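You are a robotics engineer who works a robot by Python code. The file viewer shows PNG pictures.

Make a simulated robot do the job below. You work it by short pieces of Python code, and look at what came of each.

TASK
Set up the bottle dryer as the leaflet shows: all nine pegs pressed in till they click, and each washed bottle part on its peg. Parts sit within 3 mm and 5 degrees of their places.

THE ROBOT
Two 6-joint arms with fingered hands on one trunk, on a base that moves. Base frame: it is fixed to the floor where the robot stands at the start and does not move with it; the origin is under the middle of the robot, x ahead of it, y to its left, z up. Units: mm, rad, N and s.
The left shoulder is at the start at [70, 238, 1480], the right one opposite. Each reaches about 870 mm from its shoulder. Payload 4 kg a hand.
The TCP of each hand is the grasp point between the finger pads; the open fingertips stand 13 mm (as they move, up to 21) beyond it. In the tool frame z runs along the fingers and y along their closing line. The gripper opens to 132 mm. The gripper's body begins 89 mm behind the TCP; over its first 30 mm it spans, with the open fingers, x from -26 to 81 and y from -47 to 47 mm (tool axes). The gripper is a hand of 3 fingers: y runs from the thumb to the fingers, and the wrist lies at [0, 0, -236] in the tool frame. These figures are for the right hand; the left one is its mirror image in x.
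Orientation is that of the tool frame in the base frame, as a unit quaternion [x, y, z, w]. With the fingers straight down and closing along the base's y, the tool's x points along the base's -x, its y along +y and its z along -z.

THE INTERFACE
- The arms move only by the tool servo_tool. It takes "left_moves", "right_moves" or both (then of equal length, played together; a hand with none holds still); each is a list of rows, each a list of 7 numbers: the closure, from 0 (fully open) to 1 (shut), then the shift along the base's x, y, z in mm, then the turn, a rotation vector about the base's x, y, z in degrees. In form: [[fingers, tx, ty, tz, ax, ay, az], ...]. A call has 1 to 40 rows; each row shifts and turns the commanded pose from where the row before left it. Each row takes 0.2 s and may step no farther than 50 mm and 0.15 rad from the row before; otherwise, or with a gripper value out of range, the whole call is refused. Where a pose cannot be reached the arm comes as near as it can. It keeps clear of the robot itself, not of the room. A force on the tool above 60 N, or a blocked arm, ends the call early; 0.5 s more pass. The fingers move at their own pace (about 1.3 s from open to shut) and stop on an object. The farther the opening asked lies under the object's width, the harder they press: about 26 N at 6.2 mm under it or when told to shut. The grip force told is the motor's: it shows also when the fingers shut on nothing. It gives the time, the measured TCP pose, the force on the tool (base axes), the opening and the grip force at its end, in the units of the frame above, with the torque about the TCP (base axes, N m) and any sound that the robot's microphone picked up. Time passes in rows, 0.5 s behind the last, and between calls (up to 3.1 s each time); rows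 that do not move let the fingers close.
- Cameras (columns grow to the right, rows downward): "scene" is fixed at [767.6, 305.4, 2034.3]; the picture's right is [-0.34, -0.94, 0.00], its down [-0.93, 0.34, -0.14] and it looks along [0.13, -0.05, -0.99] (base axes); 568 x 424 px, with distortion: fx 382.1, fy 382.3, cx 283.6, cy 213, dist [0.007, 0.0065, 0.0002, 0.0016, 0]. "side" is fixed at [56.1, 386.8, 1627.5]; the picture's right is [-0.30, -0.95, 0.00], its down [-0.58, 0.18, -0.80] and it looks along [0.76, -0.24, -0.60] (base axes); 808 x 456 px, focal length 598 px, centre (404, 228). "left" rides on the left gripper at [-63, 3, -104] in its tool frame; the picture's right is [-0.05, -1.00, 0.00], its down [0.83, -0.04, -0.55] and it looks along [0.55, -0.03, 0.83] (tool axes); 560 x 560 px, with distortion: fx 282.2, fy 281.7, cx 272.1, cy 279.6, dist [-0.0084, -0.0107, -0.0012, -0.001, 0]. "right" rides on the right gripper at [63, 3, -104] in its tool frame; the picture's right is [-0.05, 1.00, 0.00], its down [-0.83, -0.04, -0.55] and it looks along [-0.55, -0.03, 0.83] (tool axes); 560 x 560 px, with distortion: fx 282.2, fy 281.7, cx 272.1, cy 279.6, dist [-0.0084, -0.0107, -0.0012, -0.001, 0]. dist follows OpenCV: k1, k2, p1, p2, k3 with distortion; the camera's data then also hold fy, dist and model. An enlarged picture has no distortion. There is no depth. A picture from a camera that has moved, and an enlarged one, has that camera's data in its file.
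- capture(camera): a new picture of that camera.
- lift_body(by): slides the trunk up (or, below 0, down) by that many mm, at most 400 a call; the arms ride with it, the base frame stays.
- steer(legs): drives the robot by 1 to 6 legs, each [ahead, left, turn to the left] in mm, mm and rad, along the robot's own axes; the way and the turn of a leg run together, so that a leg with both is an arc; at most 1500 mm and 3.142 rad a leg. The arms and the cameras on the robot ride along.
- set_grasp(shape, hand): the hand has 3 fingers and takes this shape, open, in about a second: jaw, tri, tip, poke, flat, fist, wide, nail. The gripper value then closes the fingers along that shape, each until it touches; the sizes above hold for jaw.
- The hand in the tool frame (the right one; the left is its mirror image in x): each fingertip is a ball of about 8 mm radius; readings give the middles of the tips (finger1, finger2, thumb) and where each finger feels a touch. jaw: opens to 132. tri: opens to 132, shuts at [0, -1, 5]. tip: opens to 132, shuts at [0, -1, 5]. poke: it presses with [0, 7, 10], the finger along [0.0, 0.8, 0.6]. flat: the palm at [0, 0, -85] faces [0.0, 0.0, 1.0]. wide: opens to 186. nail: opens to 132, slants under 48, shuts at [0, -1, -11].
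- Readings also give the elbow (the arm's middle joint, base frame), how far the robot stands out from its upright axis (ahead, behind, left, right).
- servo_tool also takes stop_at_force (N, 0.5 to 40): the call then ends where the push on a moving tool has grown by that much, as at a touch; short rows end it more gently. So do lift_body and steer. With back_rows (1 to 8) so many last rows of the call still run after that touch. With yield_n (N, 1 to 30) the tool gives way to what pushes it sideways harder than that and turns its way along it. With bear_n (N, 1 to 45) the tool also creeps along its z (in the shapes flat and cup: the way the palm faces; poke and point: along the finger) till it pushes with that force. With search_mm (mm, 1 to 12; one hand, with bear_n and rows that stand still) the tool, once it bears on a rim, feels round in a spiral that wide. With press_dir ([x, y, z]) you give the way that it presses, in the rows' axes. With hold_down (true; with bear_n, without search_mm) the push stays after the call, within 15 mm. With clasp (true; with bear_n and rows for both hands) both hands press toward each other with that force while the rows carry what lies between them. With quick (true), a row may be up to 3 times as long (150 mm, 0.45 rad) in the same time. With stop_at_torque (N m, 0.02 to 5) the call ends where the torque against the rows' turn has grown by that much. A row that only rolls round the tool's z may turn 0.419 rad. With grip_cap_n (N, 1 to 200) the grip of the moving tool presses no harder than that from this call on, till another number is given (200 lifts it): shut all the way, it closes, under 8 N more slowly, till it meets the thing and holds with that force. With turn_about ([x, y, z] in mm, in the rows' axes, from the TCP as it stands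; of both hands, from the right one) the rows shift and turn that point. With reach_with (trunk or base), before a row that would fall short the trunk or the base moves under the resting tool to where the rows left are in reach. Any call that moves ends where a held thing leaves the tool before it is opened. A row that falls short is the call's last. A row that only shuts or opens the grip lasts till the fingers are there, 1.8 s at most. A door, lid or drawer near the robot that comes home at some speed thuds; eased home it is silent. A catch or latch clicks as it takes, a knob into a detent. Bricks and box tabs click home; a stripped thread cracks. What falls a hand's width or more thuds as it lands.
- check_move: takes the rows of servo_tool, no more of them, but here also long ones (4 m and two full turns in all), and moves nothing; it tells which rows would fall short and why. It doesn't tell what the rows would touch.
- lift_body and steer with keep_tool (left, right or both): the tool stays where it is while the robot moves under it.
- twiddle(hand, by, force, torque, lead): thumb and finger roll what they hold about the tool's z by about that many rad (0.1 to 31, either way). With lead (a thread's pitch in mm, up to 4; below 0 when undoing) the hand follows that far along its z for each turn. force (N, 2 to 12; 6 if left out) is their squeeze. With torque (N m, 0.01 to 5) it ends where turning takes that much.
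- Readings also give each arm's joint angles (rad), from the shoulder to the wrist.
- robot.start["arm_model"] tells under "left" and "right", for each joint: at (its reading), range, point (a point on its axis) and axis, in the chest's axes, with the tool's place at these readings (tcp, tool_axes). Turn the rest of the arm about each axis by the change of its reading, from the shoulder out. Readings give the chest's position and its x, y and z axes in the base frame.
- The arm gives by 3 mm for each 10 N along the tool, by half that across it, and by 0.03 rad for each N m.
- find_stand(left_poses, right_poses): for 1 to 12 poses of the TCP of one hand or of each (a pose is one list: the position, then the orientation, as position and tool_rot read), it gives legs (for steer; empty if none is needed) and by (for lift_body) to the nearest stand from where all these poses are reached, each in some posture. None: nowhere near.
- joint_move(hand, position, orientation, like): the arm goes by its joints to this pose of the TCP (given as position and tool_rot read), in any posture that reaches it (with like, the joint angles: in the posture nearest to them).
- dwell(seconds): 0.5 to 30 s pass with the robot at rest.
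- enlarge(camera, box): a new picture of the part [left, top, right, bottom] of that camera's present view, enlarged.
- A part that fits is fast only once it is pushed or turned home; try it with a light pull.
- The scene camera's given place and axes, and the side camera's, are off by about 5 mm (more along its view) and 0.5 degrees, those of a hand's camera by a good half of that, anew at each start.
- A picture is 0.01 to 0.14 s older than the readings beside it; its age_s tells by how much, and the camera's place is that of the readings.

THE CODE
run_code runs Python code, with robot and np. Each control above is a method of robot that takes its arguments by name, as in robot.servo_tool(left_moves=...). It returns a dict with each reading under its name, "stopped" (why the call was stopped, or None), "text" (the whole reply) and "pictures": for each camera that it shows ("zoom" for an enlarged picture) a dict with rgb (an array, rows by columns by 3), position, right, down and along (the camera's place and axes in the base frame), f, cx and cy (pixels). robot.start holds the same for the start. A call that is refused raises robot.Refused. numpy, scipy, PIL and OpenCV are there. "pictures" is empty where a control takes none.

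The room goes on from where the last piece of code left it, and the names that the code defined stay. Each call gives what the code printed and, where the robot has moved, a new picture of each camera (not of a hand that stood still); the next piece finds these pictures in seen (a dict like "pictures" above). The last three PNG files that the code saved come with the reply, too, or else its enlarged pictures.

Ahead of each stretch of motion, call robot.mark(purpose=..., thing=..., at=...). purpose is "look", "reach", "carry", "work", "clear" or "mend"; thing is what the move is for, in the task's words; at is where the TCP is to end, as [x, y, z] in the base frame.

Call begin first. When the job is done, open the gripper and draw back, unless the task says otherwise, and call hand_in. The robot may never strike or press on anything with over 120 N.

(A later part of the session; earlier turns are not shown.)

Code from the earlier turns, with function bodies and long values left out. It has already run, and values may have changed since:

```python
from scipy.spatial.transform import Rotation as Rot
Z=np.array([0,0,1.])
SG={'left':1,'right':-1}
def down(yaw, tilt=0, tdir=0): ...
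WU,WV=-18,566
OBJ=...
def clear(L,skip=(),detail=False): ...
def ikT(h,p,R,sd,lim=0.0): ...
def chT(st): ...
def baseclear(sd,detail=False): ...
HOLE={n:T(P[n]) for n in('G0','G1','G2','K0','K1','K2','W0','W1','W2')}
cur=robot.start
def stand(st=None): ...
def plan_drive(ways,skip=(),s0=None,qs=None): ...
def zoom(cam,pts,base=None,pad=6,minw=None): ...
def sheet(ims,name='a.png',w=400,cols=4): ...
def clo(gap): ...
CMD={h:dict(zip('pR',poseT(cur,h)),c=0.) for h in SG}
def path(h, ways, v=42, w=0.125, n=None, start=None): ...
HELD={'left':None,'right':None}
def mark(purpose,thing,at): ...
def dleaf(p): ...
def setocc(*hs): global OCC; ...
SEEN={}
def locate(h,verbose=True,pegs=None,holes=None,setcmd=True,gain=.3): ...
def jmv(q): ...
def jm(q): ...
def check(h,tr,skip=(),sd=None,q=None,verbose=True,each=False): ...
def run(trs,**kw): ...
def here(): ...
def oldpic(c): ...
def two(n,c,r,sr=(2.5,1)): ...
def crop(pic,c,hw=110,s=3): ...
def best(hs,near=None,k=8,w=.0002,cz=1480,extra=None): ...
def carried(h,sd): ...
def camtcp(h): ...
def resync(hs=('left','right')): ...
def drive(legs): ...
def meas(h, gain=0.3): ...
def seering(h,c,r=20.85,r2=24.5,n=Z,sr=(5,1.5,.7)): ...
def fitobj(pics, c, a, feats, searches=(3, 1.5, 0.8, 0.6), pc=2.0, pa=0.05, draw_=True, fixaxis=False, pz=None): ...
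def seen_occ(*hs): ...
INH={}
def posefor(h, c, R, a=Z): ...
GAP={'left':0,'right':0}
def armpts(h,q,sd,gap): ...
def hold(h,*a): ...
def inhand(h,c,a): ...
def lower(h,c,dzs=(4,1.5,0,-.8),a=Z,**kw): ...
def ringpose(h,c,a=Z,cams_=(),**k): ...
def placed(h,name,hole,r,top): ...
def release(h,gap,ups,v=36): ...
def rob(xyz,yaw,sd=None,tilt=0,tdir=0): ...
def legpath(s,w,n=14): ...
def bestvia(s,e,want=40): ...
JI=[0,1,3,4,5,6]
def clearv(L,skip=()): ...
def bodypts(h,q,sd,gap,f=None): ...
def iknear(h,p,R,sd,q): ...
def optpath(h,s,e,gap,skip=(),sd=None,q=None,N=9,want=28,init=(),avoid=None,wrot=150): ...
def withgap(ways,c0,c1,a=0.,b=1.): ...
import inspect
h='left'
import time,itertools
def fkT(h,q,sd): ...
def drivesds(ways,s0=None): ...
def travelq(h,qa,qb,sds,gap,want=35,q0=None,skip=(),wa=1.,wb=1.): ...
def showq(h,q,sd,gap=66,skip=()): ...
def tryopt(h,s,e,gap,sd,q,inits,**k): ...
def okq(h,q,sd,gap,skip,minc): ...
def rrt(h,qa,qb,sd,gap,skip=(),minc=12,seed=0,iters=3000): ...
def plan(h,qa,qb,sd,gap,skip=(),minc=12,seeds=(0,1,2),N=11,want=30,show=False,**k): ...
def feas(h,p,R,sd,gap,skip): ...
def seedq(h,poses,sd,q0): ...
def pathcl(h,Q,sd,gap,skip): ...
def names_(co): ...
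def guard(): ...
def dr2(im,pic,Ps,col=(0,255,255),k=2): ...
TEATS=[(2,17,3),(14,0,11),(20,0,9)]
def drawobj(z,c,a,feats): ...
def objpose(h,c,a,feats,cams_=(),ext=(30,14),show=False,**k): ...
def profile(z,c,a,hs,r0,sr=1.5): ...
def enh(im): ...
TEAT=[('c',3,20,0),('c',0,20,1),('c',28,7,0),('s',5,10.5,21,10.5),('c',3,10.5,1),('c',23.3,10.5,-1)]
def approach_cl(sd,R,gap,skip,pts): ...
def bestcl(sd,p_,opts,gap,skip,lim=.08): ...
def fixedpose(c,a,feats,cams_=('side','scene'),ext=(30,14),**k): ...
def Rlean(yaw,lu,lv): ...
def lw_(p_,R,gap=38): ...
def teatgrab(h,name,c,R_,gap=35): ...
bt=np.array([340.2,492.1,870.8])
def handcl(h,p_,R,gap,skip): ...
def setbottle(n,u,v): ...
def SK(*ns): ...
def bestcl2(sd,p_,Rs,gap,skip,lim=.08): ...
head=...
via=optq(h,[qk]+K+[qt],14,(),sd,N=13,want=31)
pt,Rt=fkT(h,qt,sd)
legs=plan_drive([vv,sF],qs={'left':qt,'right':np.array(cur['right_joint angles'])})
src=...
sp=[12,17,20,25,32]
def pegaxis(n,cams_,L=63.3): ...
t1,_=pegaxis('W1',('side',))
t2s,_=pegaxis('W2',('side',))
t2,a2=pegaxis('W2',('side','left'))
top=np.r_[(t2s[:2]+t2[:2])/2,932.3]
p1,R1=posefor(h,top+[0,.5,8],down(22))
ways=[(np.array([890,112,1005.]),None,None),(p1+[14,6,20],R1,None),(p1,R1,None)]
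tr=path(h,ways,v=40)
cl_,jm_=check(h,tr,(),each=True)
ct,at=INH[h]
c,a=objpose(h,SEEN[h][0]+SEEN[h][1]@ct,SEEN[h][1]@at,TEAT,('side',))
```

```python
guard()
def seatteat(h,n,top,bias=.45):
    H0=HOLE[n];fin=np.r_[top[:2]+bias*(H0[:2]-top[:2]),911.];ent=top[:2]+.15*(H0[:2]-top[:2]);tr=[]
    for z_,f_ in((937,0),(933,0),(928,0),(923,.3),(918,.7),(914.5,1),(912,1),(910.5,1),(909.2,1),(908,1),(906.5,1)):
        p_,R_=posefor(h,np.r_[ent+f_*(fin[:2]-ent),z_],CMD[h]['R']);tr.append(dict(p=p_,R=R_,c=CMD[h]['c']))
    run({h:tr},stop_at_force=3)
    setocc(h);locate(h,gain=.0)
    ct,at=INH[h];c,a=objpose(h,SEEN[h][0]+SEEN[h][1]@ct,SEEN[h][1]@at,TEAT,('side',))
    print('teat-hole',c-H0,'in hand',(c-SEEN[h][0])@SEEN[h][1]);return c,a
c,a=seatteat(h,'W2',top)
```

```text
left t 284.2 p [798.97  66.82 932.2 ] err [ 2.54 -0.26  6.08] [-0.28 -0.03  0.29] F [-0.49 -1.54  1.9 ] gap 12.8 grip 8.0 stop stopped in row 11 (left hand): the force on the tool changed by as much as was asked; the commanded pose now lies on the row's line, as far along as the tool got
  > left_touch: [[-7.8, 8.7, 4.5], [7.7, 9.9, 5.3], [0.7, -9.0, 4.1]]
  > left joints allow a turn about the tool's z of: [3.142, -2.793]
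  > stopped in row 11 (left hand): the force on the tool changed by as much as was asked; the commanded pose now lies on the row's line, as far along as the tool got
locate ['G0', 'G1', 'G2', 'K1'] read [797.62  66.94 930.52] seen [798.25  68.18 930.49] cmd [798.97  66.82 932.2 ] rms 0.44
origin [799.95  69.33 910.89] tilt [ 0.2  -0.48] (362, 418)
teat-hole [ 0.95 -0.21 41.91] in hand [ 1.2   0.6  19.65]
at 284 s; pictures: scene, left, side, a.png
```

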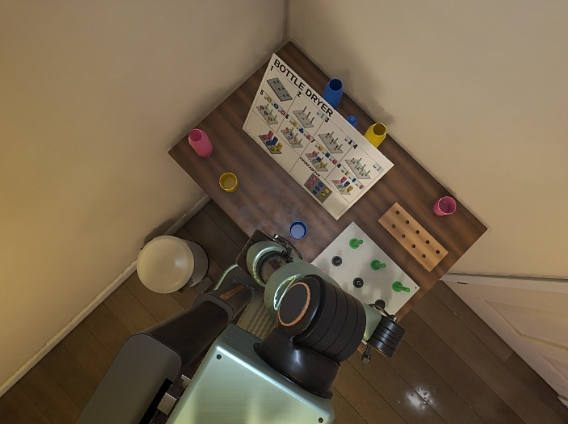

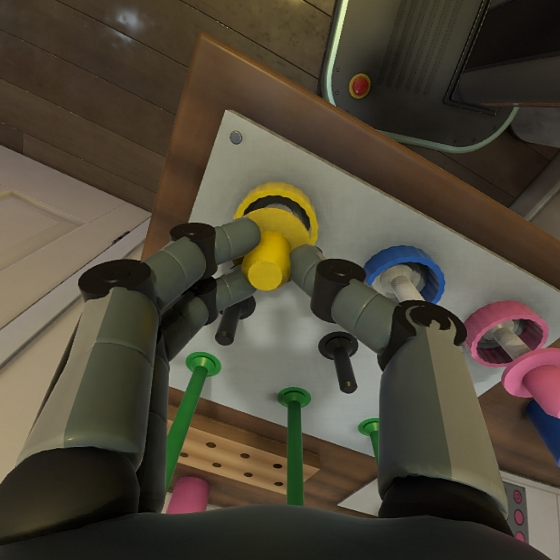

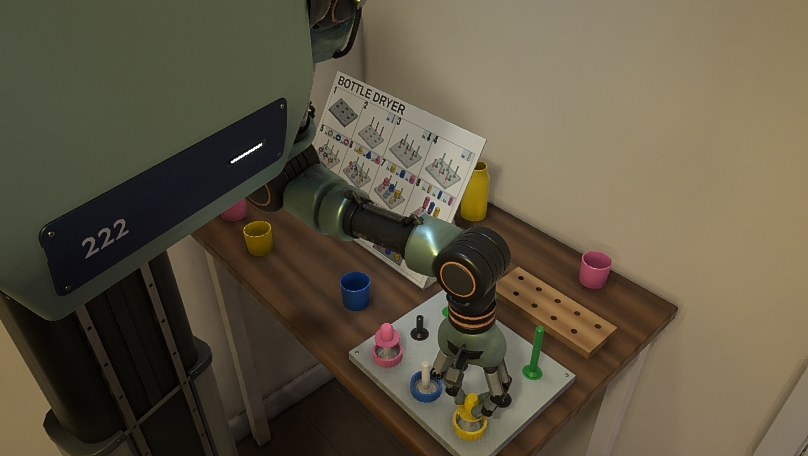

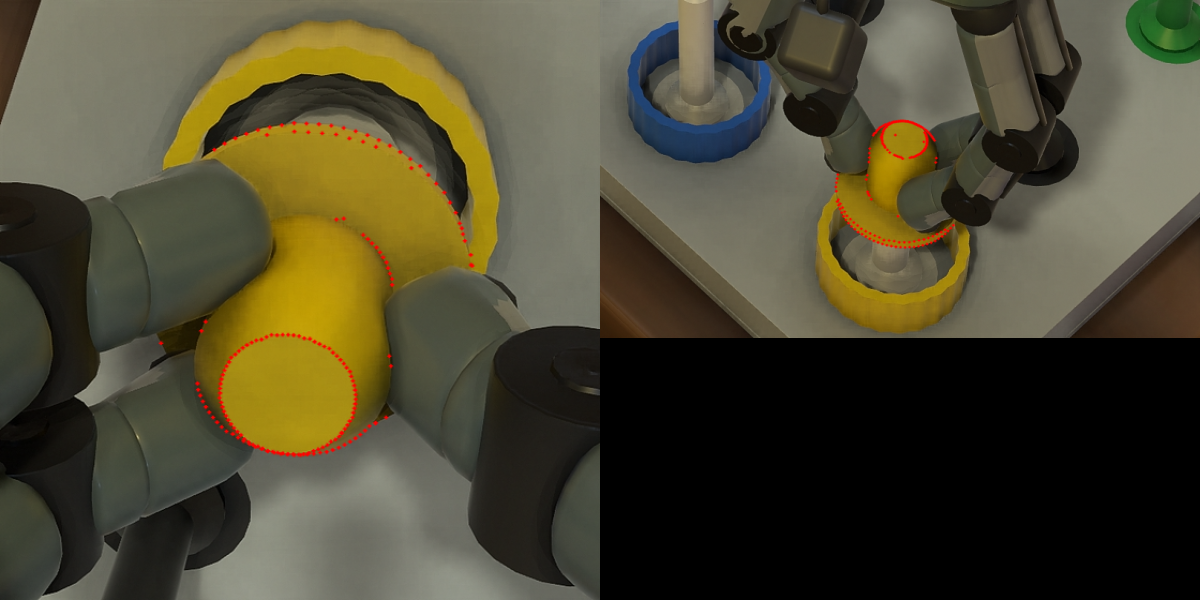

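```python
guard()
sG=np.array([545,-140,-50,1480.]);print(baseclear(sG));vv=bestvia(stand(),sG);print(vv);sds=drivesds([vv,sG])
HELD[h]=None;OBJ['yteat']=(799.5,69,20,939.)
qn=np.array(cur['left_joint angles'])
qt=iknear(h,np.array([680,330,1028.]),down(55,5,-130),sG,qn);showq(h,qt,sG,36)
print('drive clear',min(clearv(bodypts(h,qt,s_,36)).min() for s_ in sds))
pt,Rt=fkT(h,qt,chT(cur));print(pt)
p0=CMD[h]['p'];GAP[h]=13;zt_=-CMD[h]['R'][:,2]
tr=release(h,34,[(p0+22*zt_,None,None),(p0+[8,8,55],None,None),((p0+pt)/2*[1,1,0]+[8,0,1016],None,None),(pt,Rt,clo(36))],v=42)
cl_,jm_=check(h,tr,('yteat','W2'));assert cl_>10 and jm_>.05
legs=plan_drive([vv,sG],qs={'left':qt,'right':np.array(cur['right_joint angles'])});print(legs)
mark('clear','yellow teat',pt)
run({h:tr});setocc()
mark('reach','blue teat',bt)
drive(legs)
c,a=fixedpose(np.array([799.5,69,911]),Z,TEAT,('side','scene'));print(c-HOLE['W2'])
```

```text
42.80367113288685
[ 581.5  -208.66  -64.88]
[-0.05  0.16  0.    2.04  0.15 -1.9   0.33] tcp [ 680.  330. 1028.] z [ 0.06  0.07 -1.  ] [(98.7, 'G0', 27), (98.7, 'G1', 29)] 0.11
drive clear 39.66673417220163
[ 913.31  124.71 1028.29]
left 9 rows; clearance (32.0, 'yring', 29, 2) joint margin (0.11, 'j5', 7) max dq 0.15 q end [-0.05  0.16  0.    2.04  0.15 -1.9   0.33]
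base (37, 'leg1') [ 600. -244.  -74. 1480.] arms [((40.6, 'G2', 29), 'left'), ((241.3, 'yteat', 16), 'right')]
[[-5.260631984544458, 39.668533680835914, 0.16342425995493787], [6.210608680796928, 77.7303313239358, 0.25966959816344864]]
left t 287.8 p [ 911.93  124.45 1025.8 ] err [-1.38 -0.26 -2.49] [ 0.13 -0.17 -0.61] F [0.35 0.28 0.  ] gap 35.5 grip 0.0 stop None
  > left joints allow a turn about the tool's z of: [3.316, -2.618]
stand [ 545.82 -145.34  -50.58 1479.6 ] stopped None
origin [799.6   68.93 911.06] tilt [ 0.13 -0.79] (502, 547)
[ 0.61 -0.6  42.08]
at 290 s; pictures: scene, right, left, side, a.png
```

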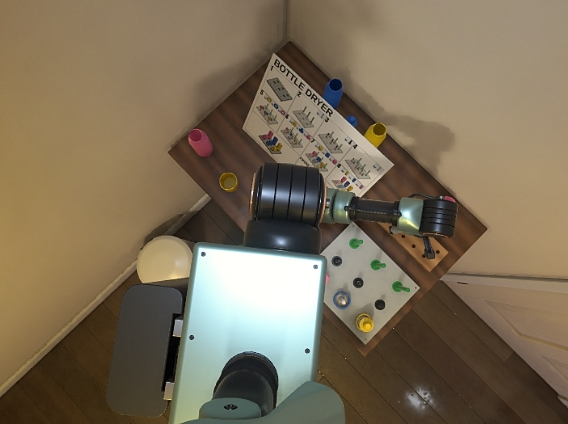

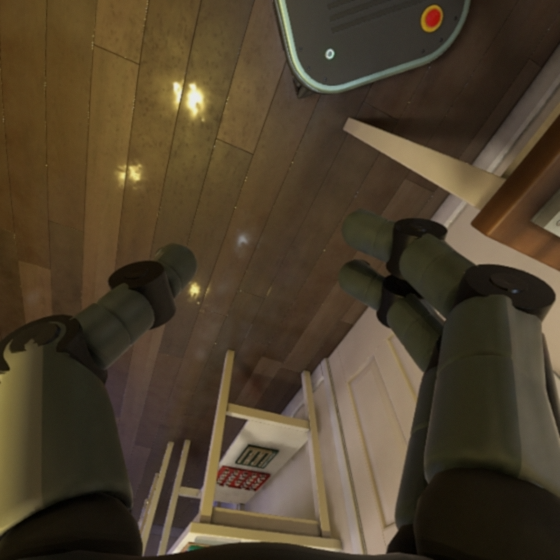

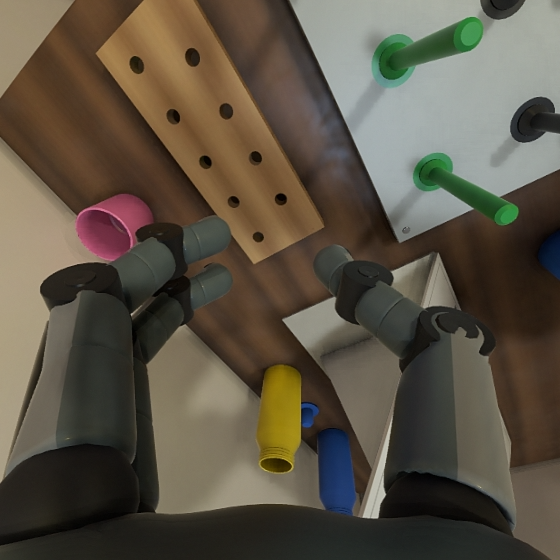

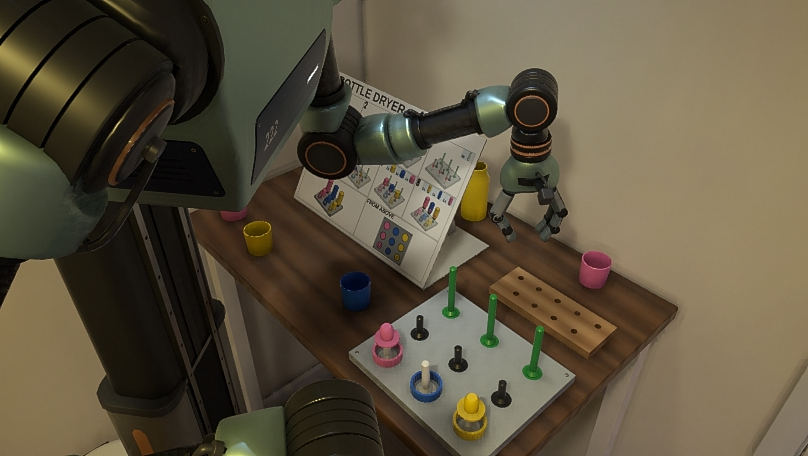

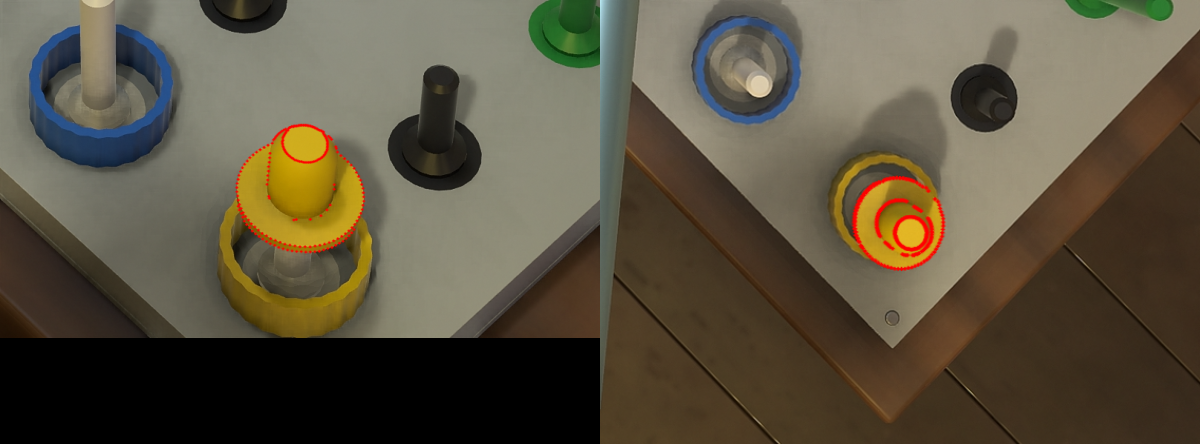

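```python
guard()
locate(h,gain=.3)
BOT=[('c',125.6,18,0),('c',125.6,20,0),('s',12,28.7,88,28.7)]
for n_ in('ybottle','bbottle'):
    seen_occ(h);c,a=fixedpose(np.r_[OBJ[n_][:2],850.8],Z,BOT,('scene','left'),ext=(75,65),pa=.003,pz=.2);setocc();print(n_,c[:2]-OBJ[n_][:2])
sd=chT(cur);qn=np.array(cur['left_joint angles'])
# best grasp attitude with the whole arm
rr=[]
for yaw in(40,45,50,55):
    for lu in(-6,-4,-2,0):
        for lv in(-2,-4,-6,-8,-10):
            R=Rlean(yaw,lu,lv);b=bestcl2(sd,bt,[R],34,('bteat',));rr.append((round(b[0],1),yaw,lu,lv,clear(bodypts(h,b[2],sd,34),('bteat',),2) if b[2] is not None else 0))
rr.sort(key=lambda r:-r[0]);print(*rr[:6],sep='\n')
```

```text
locate ['G0', 'G1', 'K0'] read [ 678.72  323.07 1023.9 ] seen [ 678.9   324.44 1024.44] cmd [ 679.27  323.17 1024.75] rms 0.45
origin [428.95 484.67 850.92] tilt [-0.1  -0.08] (229, 333)
ybottle [-2.29  1.29]
origin [247.62 489.49 850.77] tilt [-0.   -0.04] (251, 350)
bbottle [-0.51  0.03]
(np.float64(18.8), 45, -4, -4, [(18.8, 'ybottle_n', 41), (18.9, 'ybottle', 13)])
(np.float64(17.5), 45, -6, -4, [(17.5, 'bbottle', 30), (17.8, 'bbottle_s', 30)])
(np.float64(17.0), 45, -6, -2, [(17.0, 'bbottle', 30), (17.2, 'bbottle_s', 30)])
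(np.float64(16.8), 50, -6, -4, [(16.8, 'ybottle_n', 41), (18.9, 'bbottle', 30)])
(np.float64(16.7), 45, -4, -2, [(16.7, 'ybottle_n', 41), (19.7, 'bwall', 3)])
(np.float64(16.2), 40, -6, -4, [(16.2, 'bbottle', 30), (16.4, 'bbottle_s', 30)])
at 290 s; pictures: a.png
```

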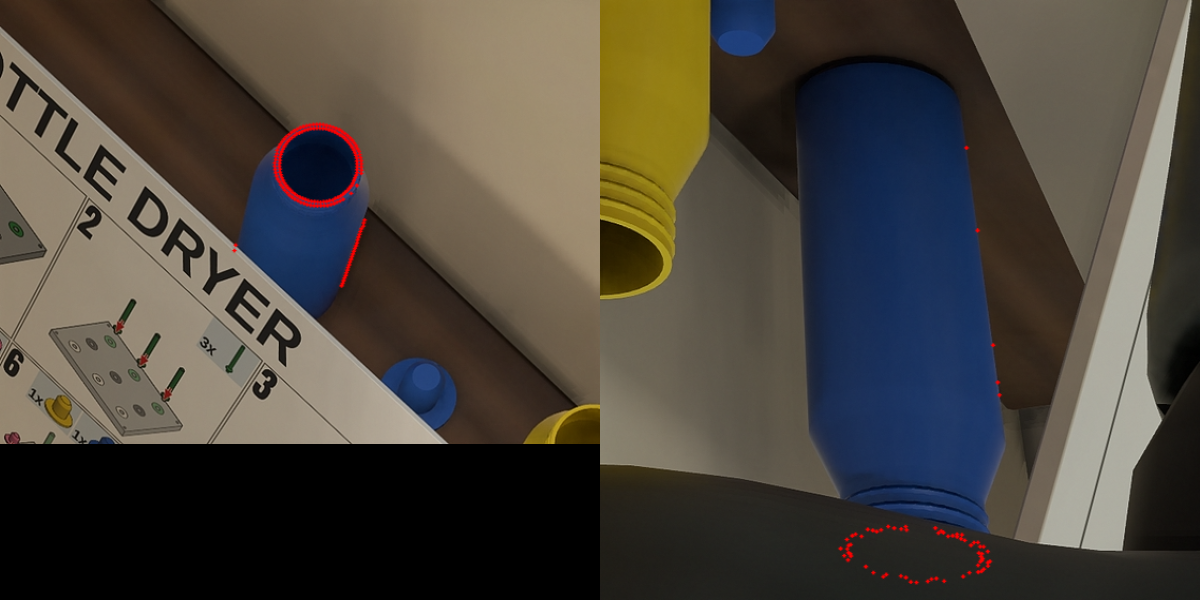

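```python
guard()
setbottle('ybottle',429.5,484.5);setbottle('bbottle',247.7,489.5)
Rb=Rlean(45,-4,-4);hov=bt+[-2,-3,32]
poses=[((590,440,1030),down(70)),((500,470,1030),down(75)),((410,470,1022),down(70)),((350,474,1000),down(58)),((340,480,960),Rlean(50,-2,-2)),(hov,Rb)]
K=seedq(h,poses,sd,qn)
via=optq(h,[qn]+K,35,('bteat',),sd,N=13,want=30)
tr=path(h,[w_+(42 if w_[0][2]>985 else 26,) for w_ in via]+[(hov,Rb,clo(35),20)],v=42);cl_,jm_=check(h,tr,('bteat',),each=True)
print([round(np.degrees(np.arctan2(s_['R'][1,1],s_['R'][0,1]))) for s_ in tr])
```

```text
skip (410, 470, 1022)
skip (350, 474, 1000)
skip (340, 480, 960)
0 [ 667.  340. 1022.] [-0.06  0.25  0.    2.02  0.23 -1.87  0.38] (99.2, 'G0', 27)
1 [ 647.  369. 1018.] [-0.05  0.39  0.    1.97  0.38 -1.83  0.48] (75.8, 'leaf', 42)
2 [ 623.  402. 1020.] [-0.04  0.55  0.    1.9   0.54 -1.78  0.58] (54.3, 'leaf', 30)
3 [ 595.  432. 1024.] [-0.04  0.7   0.    1.83  0.69 -1.72  0.67] (35.8, 'leaf', 30)
4 [ 561.  456. 1028.] [-0.11  0.87  0.    1.8   0.86 -1.6   0.74] (28.4, 'leaf', 30)
5 [ 520.  468. 1029.] [-0.3   1.13  0.    1.8   1.08 -1.34  0.82] (34.9, 'leaf', 30)
6 [ 518.  470. 1019.] [-0.39  1.21  0.    1.77  1.21 -1.16  0.69] (32.6, 'bwall', 3)
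7 [ 522.  467. 1007.] [-0.42  1.2   0.    1.74  1.26 -1.07  0.53] (35.5, 'bwall', 3)
8 [517. 465. 994.] [-0.43  1.17  0.    1.71  1.26 -1.05  0.4 ] (28.6, 'leaf', 40)
9 [490. 464. 983.] [-0.48  1.2   0.    1.67  1.3  -1.03  0.32] (24.3, 'leaf', 23)
10 [465. 464. 973.] [-0.54  1.23  0.    1.64  1.32 -0.99  0.29] (10.4, 'ybottle_s', 9)
11 [440. 466. 964.] [-0.59  1.25  0.    1.61  1.33 -0.96  0.29] (-9.0, 'ybottle_n', 8)
12 [414. 469. 956.] [-0.63  1.27  0.    1.58  1.34 -0.94  0.28] (-10.0, 'ybottle_n', 16)
13 [389. 473. 948.] [-0.66  1.27  0.    1.53  1.35 -0.93  0.27] (-10.6, 'ybottle_n', 15)
14 [365. 476. 940.] [-0.67  1.25  0.    1.48  1.34 -0.92  0.25] (1.7, 'ybottle', 17)
15 [345. 479. 929.] [-0.66  1.22  0.    1.42  1.34 -0.92  0.2 ] (20.5, 'ybottle', 15)
16 [325. 479. 913.] [-0.67  1.18  0.    1.37  1.33 -0.86  0.07] (25.0, 'bwall', 3)
17 [322. 482. 905.] [-0.7   1.17  0.    1.37  1.32 -0.78 -0.06] (22.6, 'bbottle', 24)
18 [332. 487. 903.] [-0.7   1.16  0.    1.37  1.34 -0.73 -0.15] (22.0, 'ybottle', 13)
19 [338. 489. 903.] [-0.69  1.15  0.    1.36  1.35 -0.71 -0.18] (17.5, 'ybottle', 13)
left 20 rows; clearance (-10.6, 'ybottle_n', 15, 13) joint margin (0.14, 'j5', 0) max dq 0.26 q end [-0.69  1.15  0.    1.36  1.35 -0.71 -0.18]
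[55, 58, 63, 68, 72, 74, 69, 63, 59, 56, 56, 56, 58, 59, 61, 61, 57, 50, 46, 45]
at 290 s; pictures: none, as the robot has not moved
```

```python
guard()
for tilt in(0,10,20,30,40,50):
    print('tilt',tilt)
    for z_ in(1070,1040,1010,980,950,920):
        print(z_,' '.join(('%4d'%b[0] if (b:=bestcl2(sd,np.array([u_,474,z_]),[down(y_,tilt,0) for y_ in(55,80)],35,('bteat',)))[0]>-90 else '   .') for u_ in(280,300,320,340,360,390,420,450,480,520,560)))
```

```text
tilt 0
1070    .    .    .    .    .    .    .    .    .   31   31
1040    .    .    .    .    .    .    .    .    .   31   31
1010    .    .    .    .    .    .    .    .   28   31   31
980    .    .    .    .    .    .    .    0   17   31   31
950    .    .    .    .    .   -8   -9   -6   10   31   31
920    1   14   29   28   17   -9  -10   -6   10   23   22
tilt 10
1070    .    .    .    .    .    .    .    .   31   31    .
1040    .    .    .    .    .    .    .   31   31   31   31
1010    .    .    .    .    .    .    .   21   31   31   31
980    .    .    .    .    .   -2   -8    0   17   31   31
950    .    .    .   28   16   -8   -9   -7    9   31   31
920    0   14   28   21   14   -9  -10   -7    9   19   14
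tilt 20
1070    .    .    .    .    .    .    .   31    .    .    .
1040    .    .    .    .    .    .   29   29   31    .    .
1010    .    .    .    .    .   15   14   19   31    .    .
980    .    .    .   28   23   -2   -8    0   17   31   31
950    0   14   28   28   15   -9   -9   -8    9   27   26
920    0   14   14    5    4  -10  -10   -8    9    7   11
tilt 30
1070    .    .    .    .    .   31    .    .    .    .    .
1040    .    .    .    .   30   29    .    .    .    .    .
1010    .    .   31   31   28   14   12    .    .    .    .
980    6   22   31   28   20   -2   -9   -1    .    .    .
950   -1   15   20   17   11   -9   -9   -8   10   16   29
920   -1    7    1   -4   -4  -10  -10   -8   -4    3   24
tilt 40
1070    .    .   30   30    .    .    .    .    .    .    .
1040    .   31   31   31    .    .    .    .    .    .    .
1010   21   31   31   31    .    .    .    .    .    .    .
980    4   23   26   27   17    .    .    .    .    .    .
950   -2    8    7    0    2   -9   -9   -8    4   21   31
920   -2   -2   -8   -9  -11  -15  -18  -20   -6   18   31
tilt 50
1070   31    .    .    .    .    .    .    .    .    .    .
1040   31    .    .    .    .    .    .    .    .    .    .
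1010   17    .    .    .    .    .    .    .    .    .    .
980    3   14    9    .    .    .    .    .    .    .    .
950   -3   -6   -8  -11  -14  -17  -19   -8   12   31   31
920  -24  -27  -30  -32  -33  -32  -31  -10   11   31   31
at 290 s; pictures: none, as the robot has not moved
```

```python
guard()
poses=[((590,440,1030),down(68)),((520,472,1030),down(72)),((455,474,1035),down(70,12,0)),((415,474,1035),down(68,22,0)),((365,474,1028),down(62,30,0)),((330,474,1000),down(58,29,0)),((328,476,965),down(54,19,0)),((332,480,930),down(50,6,0)),(hov,Rb)]
K=seedq(h,poses,sd,qn)
via=optq(h,[qn]+K,35,('bteat',),sd,N=15,want=30)
tr=path(h,[w_+(42 if w_[0][2]>985 else 26,) for w_ in via]+[(hov,Rb,clo(35),20)],v=42,w=.11);cl_,jm_=check(h,tr,('bteat',),each=True)
print([round(np.degrees(np.arctan2(s_['R'][1,1],s_['R'][0,1]))) for s_ in tr]);print([round(np.degrees(np.arccos(-s_['R'][2,2]))) for s_ in tr])
```

```text
0 [ 667.  339. 1025.] [-0.06  0.24  0.    2.03  0.22 -1.88  0.38] (100.1, 'G0', 27)
1 [ 646.  367. 1024.] [-0.05  0.38  0.    1.99  0.35 -1.86  0.45] (78.6, 'leaf', 42)
2 [ 622.  399. 1024.] [-0.04  0.53  0.    1.92  0.5  -1.81  0.54] (54.9, 'leaf', 23)
3 [ 595.  429. 1024.] [-0.04  0.67  0.    1.85  0.64 -1.75  0.61] (34.7, 'leaf', 30)
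4 [ 562.  453. 1026.] [-0.07  0.81  0.    1.79  0.78 -1.68  0.66] (28.4, 'leaf', 30)
5 [ 525.  466. 1029.] [-0.15  0.95  0.    1.77  0.9  -1.6   0.71] (34.4, 'leaf', 22)
6 [ 485.  471. 1032.] [-0.25  1.08  0.    1.77  0.98 -1.55  0.74] (30.8, 'bwall', 3)
7 [ 448.  472. 1034.] [-0.31  1.15  0.    1.77  0.99 -1.57  0.73] (29.8, 'bwall', 3)
8 [ 416.  472. 1033.] [-0.34  1.16  0.    1.75  0.95 -1.62  0.7 ] (29.8, 'bwall', 3)
9 [ 379.  472. 1025.] [-0.39  1.17  0.    1.71  0.92 -1.63  0.63] (28.0, 'ybottle_n', 19)
10 [ 347.  473. 1000.] [-0.49  1.2   0.    1.65  0.94 -1.5   0.53] (30.0, 'bwall', 3)
11 [332. 473. 977.] [-0.57  1.23  0.    1.59  1.02 -1.33  0.45] (30.1, 'bwall', 3)
12 [326. 475. 957.] [-0.64  1.25  0.    1.54  1.09 -1.16  0.35] (29.0, 'ybottle_n', 13)
13 [325. 478. 941.] [-0.68  1.25  0.    1.5   1.16 -1.02  0.23] (28.3, 'bwall', 3)
14 [328. 482. 927.] [-0.7   1.23  0.    1.45  1.23 -0.9   0.1 ] (25.8, 'ybottle', 14)
15 [332. 486. 914.] [-0.7   1.19  0.    1.4   1.29 -0.8  -0.04] (22.0, 'ybottle', 14)
16 [336. 488. 906.] [-0.69  1.16  0.    1.38  1.33 -0.74 -0.14] (18.7, 'ybottle', 13)
17 [338. 489. 903.] [-0.69  1.15  0.    1.36  1.35 -0.71 -0.18] (17.5, 'ybottle', 13)
left 18 rows; clearance (17.5, 'ybottle', 13, 17) joint margin (0.12, 'j5', 0) max dq 0.18 q end [-0.69  1.15  0.    1.36  1.35 -0.71 -0.18]
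[55, 57, 60, 64, 68, 71, 71, 71, 70, 68, 65, 61, 57, 54, 50, 47, 46, 45]
[5, 4, 3, 2, 2, 4, 8, 14, 20, 25, 25, 21, 16, 11, 6, 2, 4, 6]
at 290 s; pictures: none, as the robot has not moved
```

```python
guard()
Qin=optq.Q.copy();viain=list(via)
run({h:tr});meas(h)
c,a=objpose(h,np.array([339,493,850.5]),Z,TEAT,searches=(4,2.5,1.5,.8,.6),pc=4,pa=.01)
print(c-SEEN[h][0])
```

```text
left t 294.9 p [338.16 488.64 902.9 ] err [-0.04 -0.46  0.1 ] [ 0.06  0.2  -0.02] F [-0.34  0.93  0.9 ] gap 35.6 grip 0.1 stop None
  > left joints allow a turn about the tool's z of: [2.793, -3.142]
origin [338.21 491.48 849.62] tilt [0.08 0.05] (246, 274)
[  0.47   2.98 -52.72]
at 295 s; pictures: scene, left, side, a.png
```

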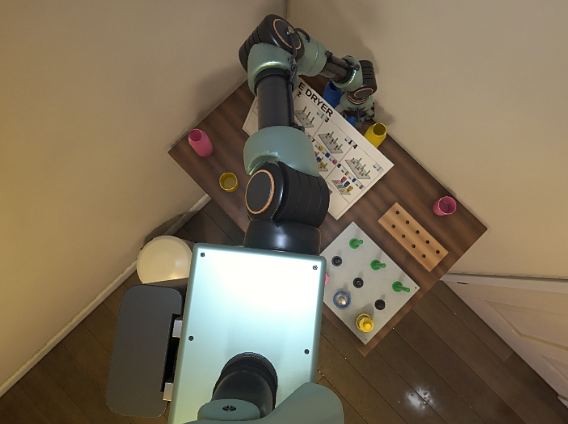

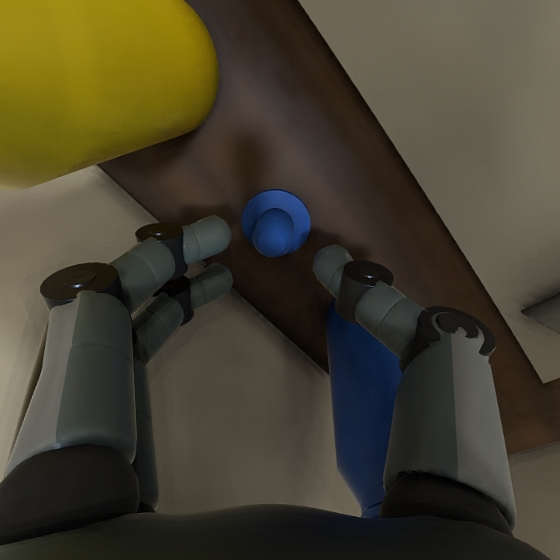

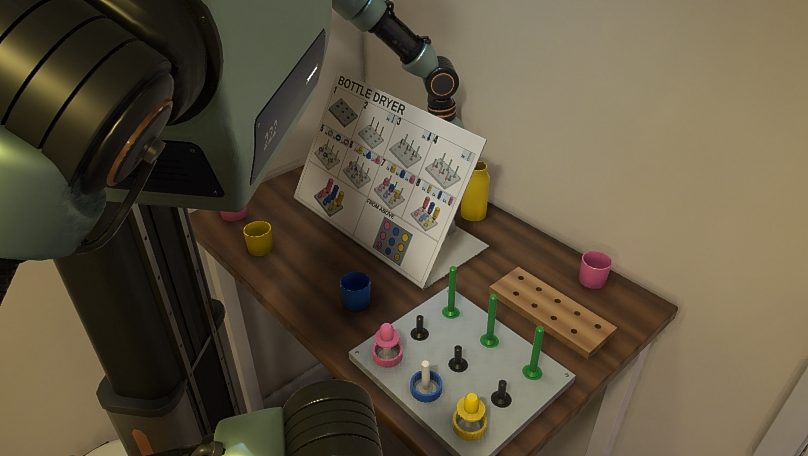

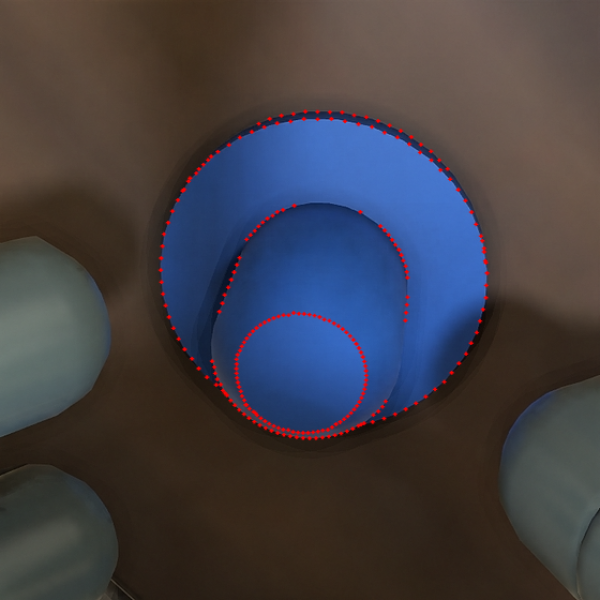

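```python
guard()
c,a=teatgrab(h,'bteat',c,Rb,gap=34)
```

```text
[337.46 490.34 869.66]
left 4 rows; clearance (17.2, 'ybottle', 13, 0) joint margin (0.49, 'j0', 0) max dq 0.06 q end [-0.52  0.99  0.    1.23  1.24 -0.79 -0.3 ]
left t 296.2 p [340.14 488.39 870.8 ] err [ 2.68 -1.95  1.14] [-0.01  0.1   0.09] F [-0.32  0.26  0.3 ] gap 34.4 grip 0.0 stop None
  > left joints allow a turn about the tool's z of: [2.618, -3.142]
origin [338.34 492.73 850.22] tilt [0.02 0.02] (197, 229)
ball-p [2.74 1.91 4.4 ]
at 296 s; pictures: scene, left, side, a.png
```

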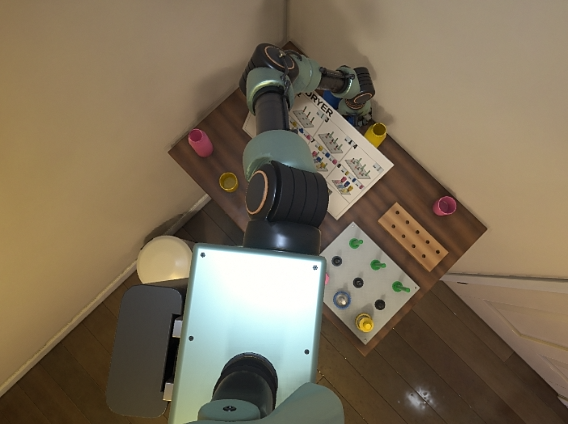

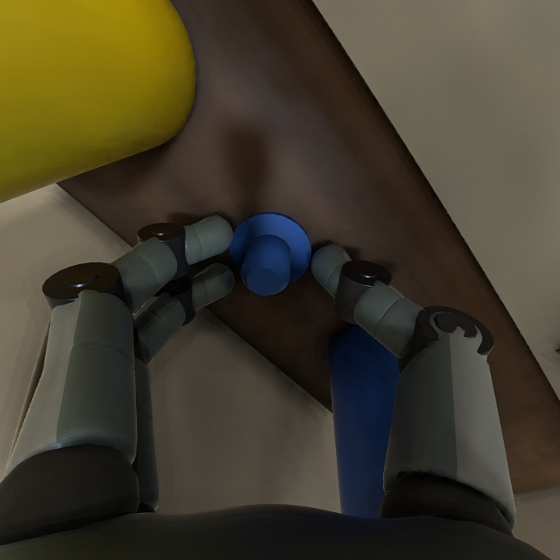

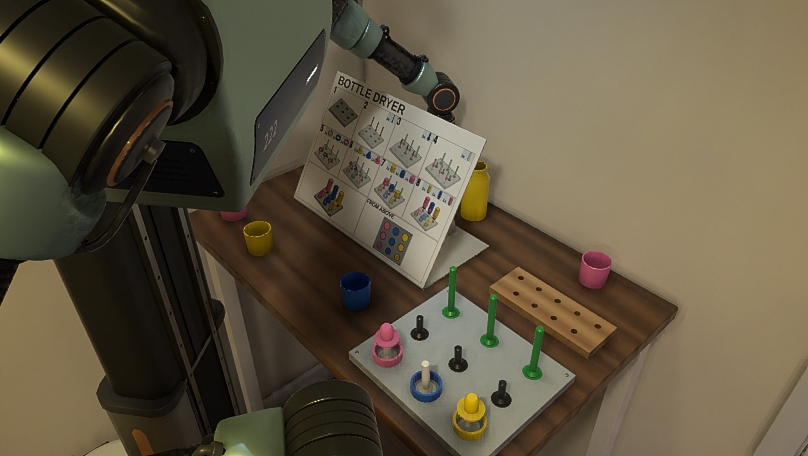

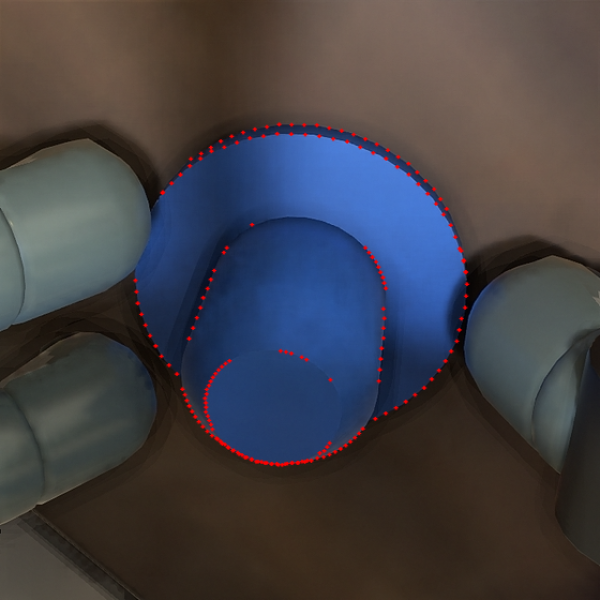

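```python
guard()
R_=CMD[h]['R'];p_=CMD[h]['p']+2.2*R_[:,0]+.5*R_[:,1]
run({h:[dict(p=p_,R=R_,c=clo(28)),dict(p=p_,R=R_,c=clo(27)),dict(p=p_,R=R_,c=1.)]},grip_cap_n=8)
meas(h);c,a=objpose(h,c,Z,TEAT);hold(h,'bteat',c,a,TEATS);print(INH[h],cur['left_fingertips'])
```

```text
left t 298.1 p [339.26 491.99 871.4 ] err [2.43 0.21 1.51] [0.01 0.06 0.06] F [ 0.75  0.2  -0.1 ] gap 12.7 grip 7.8 stop None
  > left_touch: [[-8.0, 9.5, 5.1], [8.0, 10.0, 5.5], [0.4, -8.5, 4.2]]
  > left joints allow a turn about the tool's z of: [2.618, -3.316]
origin [340.51 491.71 850.01] tilt [0.02 0.67] (164, 190)
(array([-0.36,  0.73, 19.53]), array([ 0.01,  0.1 , -0.99])) [[-11.2, 15.0, 5.0], [11.9, 15.1, 4.2], [0.4, -14.2, 4.3]]
at 298 s; pictures: scene, left, side, a.png
```

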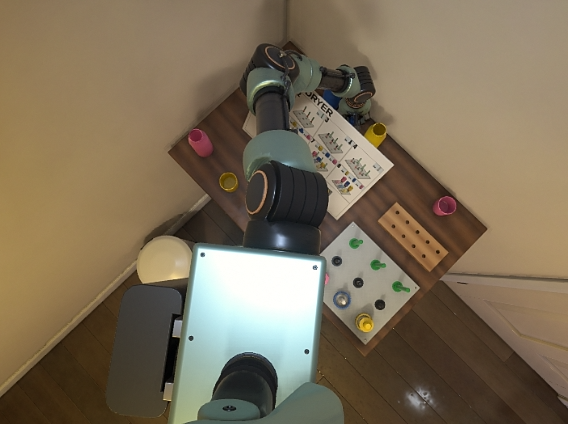

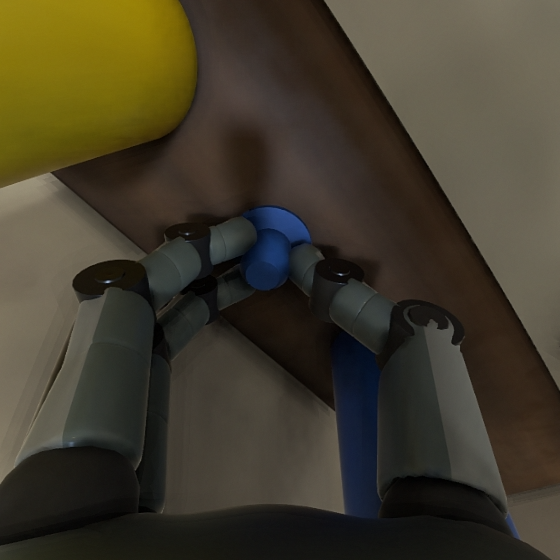

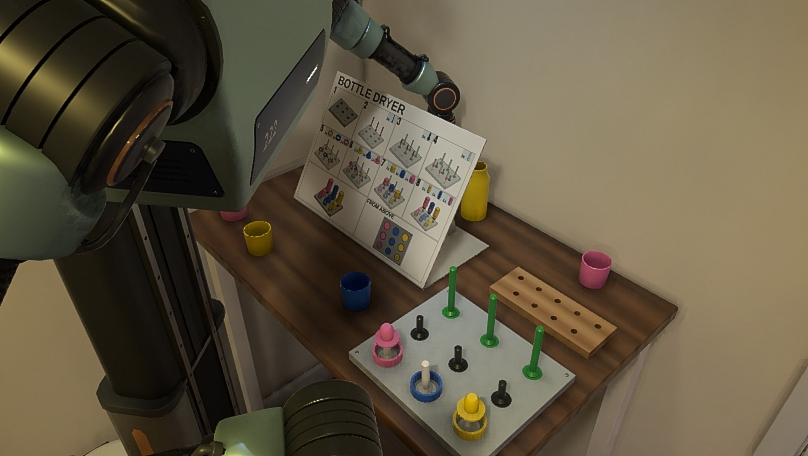

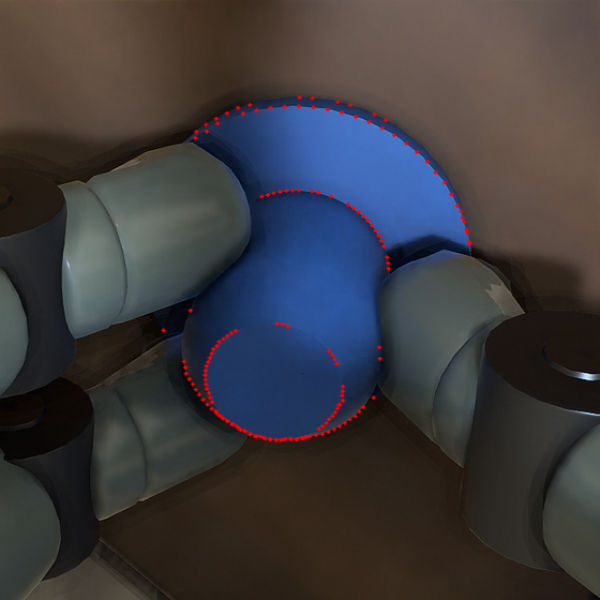

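```python
guard()
Hsave=HELD[h];HELD[h]=None
def marg(h,sd,p_,R):
    m=-1
    for q in ikT(h,np.array(p_,float),R,sd,-.2):
        if q[5]<0: m=max(m,min(jmv(q)[JI].min(),1.42-q[1],q[3]-.3))
    return m
def search(items,hds,us,vs,near=None,k=6,minb=24,wn=.0002):
    out=[]
    for hd in hds:
        for u in us:
            for v in vs:
                sd_=np.array([u,v,hd,1480.]);bc=baseclear(sd_)
                if bc<minb: continue
                ms=[]
                for h_,p_,zs_ in items:
                    ms.append(min(marg(h_,sd_,np.r_[p_[:2],z_],down(hd+90)) for z_ in zs_))
                    if ms[-1]<-.05: break
                else: out.append((min(min(ms),.2)+.0005*min(bc,45)-(0 if near is None else wn*(np.hypot(u-near[0],v-near[1])+4*abs(hd-near[2]))),(u,v,hd),round(bc),np.round(ms,2)))
    out.sort(key=lambda o:-o[0])
    for o_ in out[:k]: print('  ',o_[1:])
print('W1+pcap');search([('left',HOLE['W1'],(928,968)),('left',(730,492),(892,935))],range(-80,-50,3),range(560,680,10),range(-300,-190,10),near=stand())
print('bcap');search([('left',(473,121),(892,940))],range(-50,0,5),range(520,700,20),range(-340,-100,20),near=(560,-200,-25))
print('K0,K1,K2,ycap,pbottle,G0');search([('right',HOLE['K0'],(910,975)),('right',HOLE['K1'],(910,975)),('right',HOLE['K2'],(910,975)),('left',(219,73),(892,940)),('left',(76,93),(970,1010)),('right',HOLE['G0'],(955,1055))],range(5,45,5),range(480,700,15),range(-400,-60,20),near=(560,-200,-25))
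print('bbottle,G1');search([('left',(248,489),(970,1010)),('right',HOLE['G1'],(955,1055))],range(-20,20,4),range(460,600,15),range(-240,-40,15))
print('ybottle,G2');search([('left',(429,484),(970,1010)),('right',HOLE['G2'],(955,1055))],range(-32,0,4),range(460,600,15),range(-240,-40,15))
HELD[h]=Hsave
```

```text
W1+pcap
   ((620, -250, -65), 52, array([0.2 , 0.28]))
   ((610, -250, -68), 51, array([0.2 , 0.31]))
   ((600, -250, -68), 42, array([0.22, 0.27]))
   ((590, -240, -71), 38, array([0.2, 0.4]))
   ((590, -250, -68), 33, array([0.2 , 0.23]))
   ((600, -250, -71), 45, array([0.2 , 0.33]))
bcap
   ((640, -240, -25), 41, array([0.39]))
   ((580, -160, -40), 44, array([0.21]))
   ((660, -240, -25), 59, array([0.39]))
   ((640, -220, -20), 42, array([0.29]))
   ((660, -220, -25), 41, array([0.35]))
   ((640, -220, -25), 32, array([0.35]))
K0,K1,K2,ycap,pbottle,G0
   ((615, -360, 25), 27, array([0.09, 0.21, 0.35, 0.08, 0.13, 0.04]))
   ((630, -340, 25), 49, array([0.01, 0.19, 0.32, 0.12, 0.29, 0.02]))
   ((615, -340, 25), 35, array([0.06, 0.2 , 0.36, 0.08, 0.39, 0.01]))
   ((600, -360, 20), 26, array([0.01, 0.2 , 0.29, 0.13, 0.37, 0.06]))
   ((615, -380, 20), 34, array([0.01, 0.21, 0.27, 0.17, 0.18, 0.11]))
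   ((615, -320, 25), 44, array([ 0.02,  0.2 ,  0.37,  0.08,  0.35, -0.01]))
bbottle,G1
   ((550, -75, 16), 66, array([ 0.1, -0. ]))
   ((535, -60, 12), 42, array([ 0.1 , -0.01]))
   ((535, -75, 16), 52, array([ 0.07, -0.01]))
   ((535, -75, 12), 39, array([ 0.12, -0.01]))
   ((520, -75, 12), 25, array([ 0.09, -0.  ]))
   ((520, -75, 16), 37, array([ 0.04, -0.02]))
ybottle,G2
   ((550, -45, -4), 41, array([-0.03, -0.05]))
at 298 s; pictures: none, as the robot has not moved
```

```python
guard()
HELD[h]=None
def search(items,hds,us,vs,near=None,k=5,minb=24,wn=.0002):
    out=[]
    for hd in hds:
        for u in us:
            for v in vs:
                sd_=np.array([u,v,hd,1480.]);bc=baseclear(sd_)
                if bc<minb: continue
                ms=[]
                for h_,p_,zs_,*tl in items:
                    ms.append(max(min(marg(h_,sd_,np.r_[p_[:2],z_],down(hd+180,t_,hd+270)) for z_ in zs_) for t_ in (tl or [0])))
                    if ms[-1]<-.05: break
                else: out.append((min(min(ms),.2)+.0005*min(bc,45)-(0 if near is None else wn*(np.hypot(u-near[0],v-near[1])+4*abs(hd-near[2]))),(u,v,hd),round(bc),np.round(ms,2)))
    out.sort(key=lambda o:-o[0])
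    for o_ in out[:k]: print('  ',o_[1:])
t0=time.time()
print('K0,K1,K2,ycap,pbottle,G0');search([('right',HOLE['K0'],(910,975),0,10),('left',(219,73),(892,940)),('right',HOLE['K1'],(910,975),0,10),('right',HOLE['K2'],(910,975),0,10),('left',(76,93),(970,1010),0,10),('right',HOLE['G0'],(970,1085),20)],range(5,45,5),range(480,700,15),range(-400,-60,20),near=(560,-200,-25),k=8)
print('bbottle,G1');search([('left',(248,489),(970,1010),0,10),('right',HOLE['G1'],(970,1085),20)],range(-20,20,4),range(460,600,15),range(-240,-40,15))
print('ybottle,G2');search([('left',(429,484),(970,1010),0,10),('right',HOLE['G2'],(970,1085),20)],range(-32,0,4),range(460,600,15),range(-240,-40,15))
print('bbottle,G1,G0,pb');search([('left',(248,489),(970,1010),0,10),('right',HOLE['G0'],(970,1085),20),('right',HOLE['G1'],(970,1085),20),('left',(76,93),(970,1010),0,10)],range(-8,28,4),range(460,600,15),range(-240,-40,15))
print(time.time()-t0);HELD[h]=Hsave
```

```text
K0,K1,K2,ycap,pbottle,G0
   ((645, -360, 30), 37, array([0.13, 0.09, 0.4 , 0.52, 0.2 , 0.25]))
   ((615, -360, 25), 27, array([0.09, 0.08, 0.36, 0.56, 0.36, 0.19]))
   ((645, -340, 30), 47, array([0.09, 0.08, 0.37, 0.46, 0.34, 0.22]))
   ((630, -380, 25), 32, array([0.08, 0.13, 0.33, 0.54, 0.36, 0.17]))
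   ((675, -320, 35), 66, array([0.09, 0.07, 0.37, 0.46, 0.1 , 0.22]))
   ((615, -340, 25), 35, array([0.06, 0.08, 0.34, 0.5 , 0.39, 0.16]))
   ((645, -320, 30), 57, array([0.05, 0.07, 0.34, 0.41, 0.34, 0.19]))
   ((600, -320, 25), 30, array([0.06, 0.05, 0.37, 0.45, 0.34, 0.18]))
bbottle,G1
ybottle,G2
   ((460, -45, -20), 34, array([0.08, 0.05]))
   ((475, -45, -16), 25, array([0.03, 0.02]))
   ((490, -45, -16), 31, array([ 0.07, -0.02]))
   ((505, -45, -12), 29, array([ 0.02, -0.04]))
bbottle,G1,G0,pb
8.361316680908203
at 298 s; pictures: none, as the robot has not moved
```

```python
guard()
sF=np.array([610,-250,-68,1480.]);vv=bestvia(stand(),sF);print(vv);sds=drivesds([vv,sF])
sd=chT(cur);qn=np.array(cur['left_joint angles']);p0=CMD[h]['p']
q0_=iknear(h,hov,Rb,sd,qn)
qt=iknear(h,np.array([670,320,1030.]),down(52,5,-130),sd,Qin[0]);showq(h,qt,sd,14)
print('drive clear',min(clearv(bodypts(h,qt,s_,14)).min() for s_ in sds),fkT(h,qt,sF)[0])
via=optq(h,[q0_]+list(Qin[::-1][1:-1])+[qt],14,(),sd,N=15,want=30);pt,Rt=fkT(h,qt,sd)
tr=path(h,[(hov,Rb,None,18)]+[w_+(42 if w_[0][2]>985 else 26,) for w_ in via]+[(pt,Rt,None)],v=42,w=.11);cl_,jm_=check(h,tr[1:],());assert jm_>.08
print([round(min(d_[0] for d_ in clear(L,(),9) if d_[1]!='table')) for L in check.Ls])
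assert min(min(d_[0] for d_ in clear(L,(),9) if d_[1]!='table') for L in check.Ls)>15
legs=plan_drive([vv,sF],qs={'left':qt,'right':np.array(cur['right_joint angles'])});print(legs)
top=np.r_[t1[:2],932.3];OBJ['W1']=(*top[:2],6,top[2])
mark('carry','blue teat',top)
run({h:tr});assert 10<cur['left_finger_gap']<17
drive(legs)
setocc(h);locate(h,gain=.3)
ct,at=INH[h];c,a=objpose(h,SEEN[h][0]+SEEN[h][1]@ct,SEEN[h][1]@at,TEAT);inhand(h,c,a);print(INH[h])
p1,R1=posefor(h,top+[0,.4,8],down(22));p0=CMD[h]['p']
ways=[((p0+p1)/2*[1,1,0]+[0,0,1010],Rot.from_matrix([CMD[h]['R'],R1]).mean().as_matrix(),None),(p1+[12,6,22],R1,None),(p1,R1,None)]
tr=path(h,ways,v=40);cl_,jm_=check(h,tr,(),each=True)
```

```text
[ 578.   -197.71  -64.29]
[-0.09  0.19  0.    2.08  0.18 -1.9   0.31] tcp [ 670.  320. 1030.] z [ 0.06  0.07 -1.  ] [(93.8, 'G1', 84), (97.3, 'G0', 27)] 0.1
drive clear 37.10954550907719 [ 870.1   153.74 1030.12]
left 18 rows; clearance (6.0, 'table', 48, 0) joint margin (0.1, 'j5', 17) max dq 0.21 q end [-0.09  0.19  0.    2.08  0.18 -1.9   0.31]
[18, 20, 26, 28, 28, 30, 30, 27, 30, 31, 35, 31, 30, 42, 65, 88, 103, 94]
base (40, 'pedal') [ 546. -145.  -51. 1480.] arms [((42.8, 'G2', 29), 'left'), ((249.4, 'yteat', 16), 'right')]
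[[-1.1779962264967148, -61.43775000038792, -0.23929916622001302], [8.122208488608587, -60.77288676862966, -0.06476624102058019]]
left t 303.1 p [ 670.89  319.67 1030.7 ] err [ 0.91 -0.34  0.68] [-0.36 -0.12  0.16] F [ 1.39 -0.09 -1.5 ] gap 11.9 grip 8.0 stop None
  > left_touch: [[-9.0, 10.3, 4.6], [8.1, 9.1, 4.3], [0.9, -7.9, 4.7]]
  > left joints allow a turn about the tool's z of: [3.316, -2.618]
  > left_touch: [[-9.1, 10.0, 5.3], [8.1, 9.2, 5.5], [0.9, -8.7, 5.3]]
stand [ 606.85 -240.17  -68.45 1479.9 ] stopped None
locate ['K0', 'K1', 'K2'] read [ 868.27  153.92 1031.43] seen [ 868.92  154.25 1031.63] cmd [ 869.76  153.95 1031.22] rms 0.23
origin [ 871.65  155.43 1012.18] tilt [-0.86  0.07] (163, 199)
(array([-0.44,  1.23, 19.64]), array([ 0.  ,  0.08, -1.  ]))
0 [ 852.  145. 1028.] [-0.15  0.21  0.    2.13  0.2  -1.89  0.31] (74.0, 'G2', 79)
1 [ 824.  130. 1021.] [-0.26  0.21  0.    2.21  0.2  -1.85  0.29] (68.4, 'yteat', 83)
2 [ 791.  112. 1011.] [-0.39  0.21  0.    2.28  0.19 -1.79  0.26] (52.4, 'yteat', 84)
3 [ 756.   93. 1000.] [-0.54  0.21  0.    2.34  0.17 -1.71  0.2 ] (42.4, 'yteat', 74)
4 [724.  76. 986.] [-0.67  0.19  0.    2.36  0.14 -1.61  0.14] (34.1, 'W1', 82)
5 [710.  69. 969.] [-0.73  0.16  0.    2.34  0.11 -1.52  0.12] (18.3, 'W1', 82)
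6 [706.  67. 960.] [-0.74  0.15  0.    2.31  0.1  -1.49  0.11] (11.1, 'W1', 85)
left 7 rows; clearance (11.1, 'W1', 85, 6) joint margin (0.12, 'j5', 0) max dq 0.15 q end [-0.74  0.15  0.    2.31  0.1  -1.49  0.11]
at 306 s; pictures: scene, right, left, side, a.png
```

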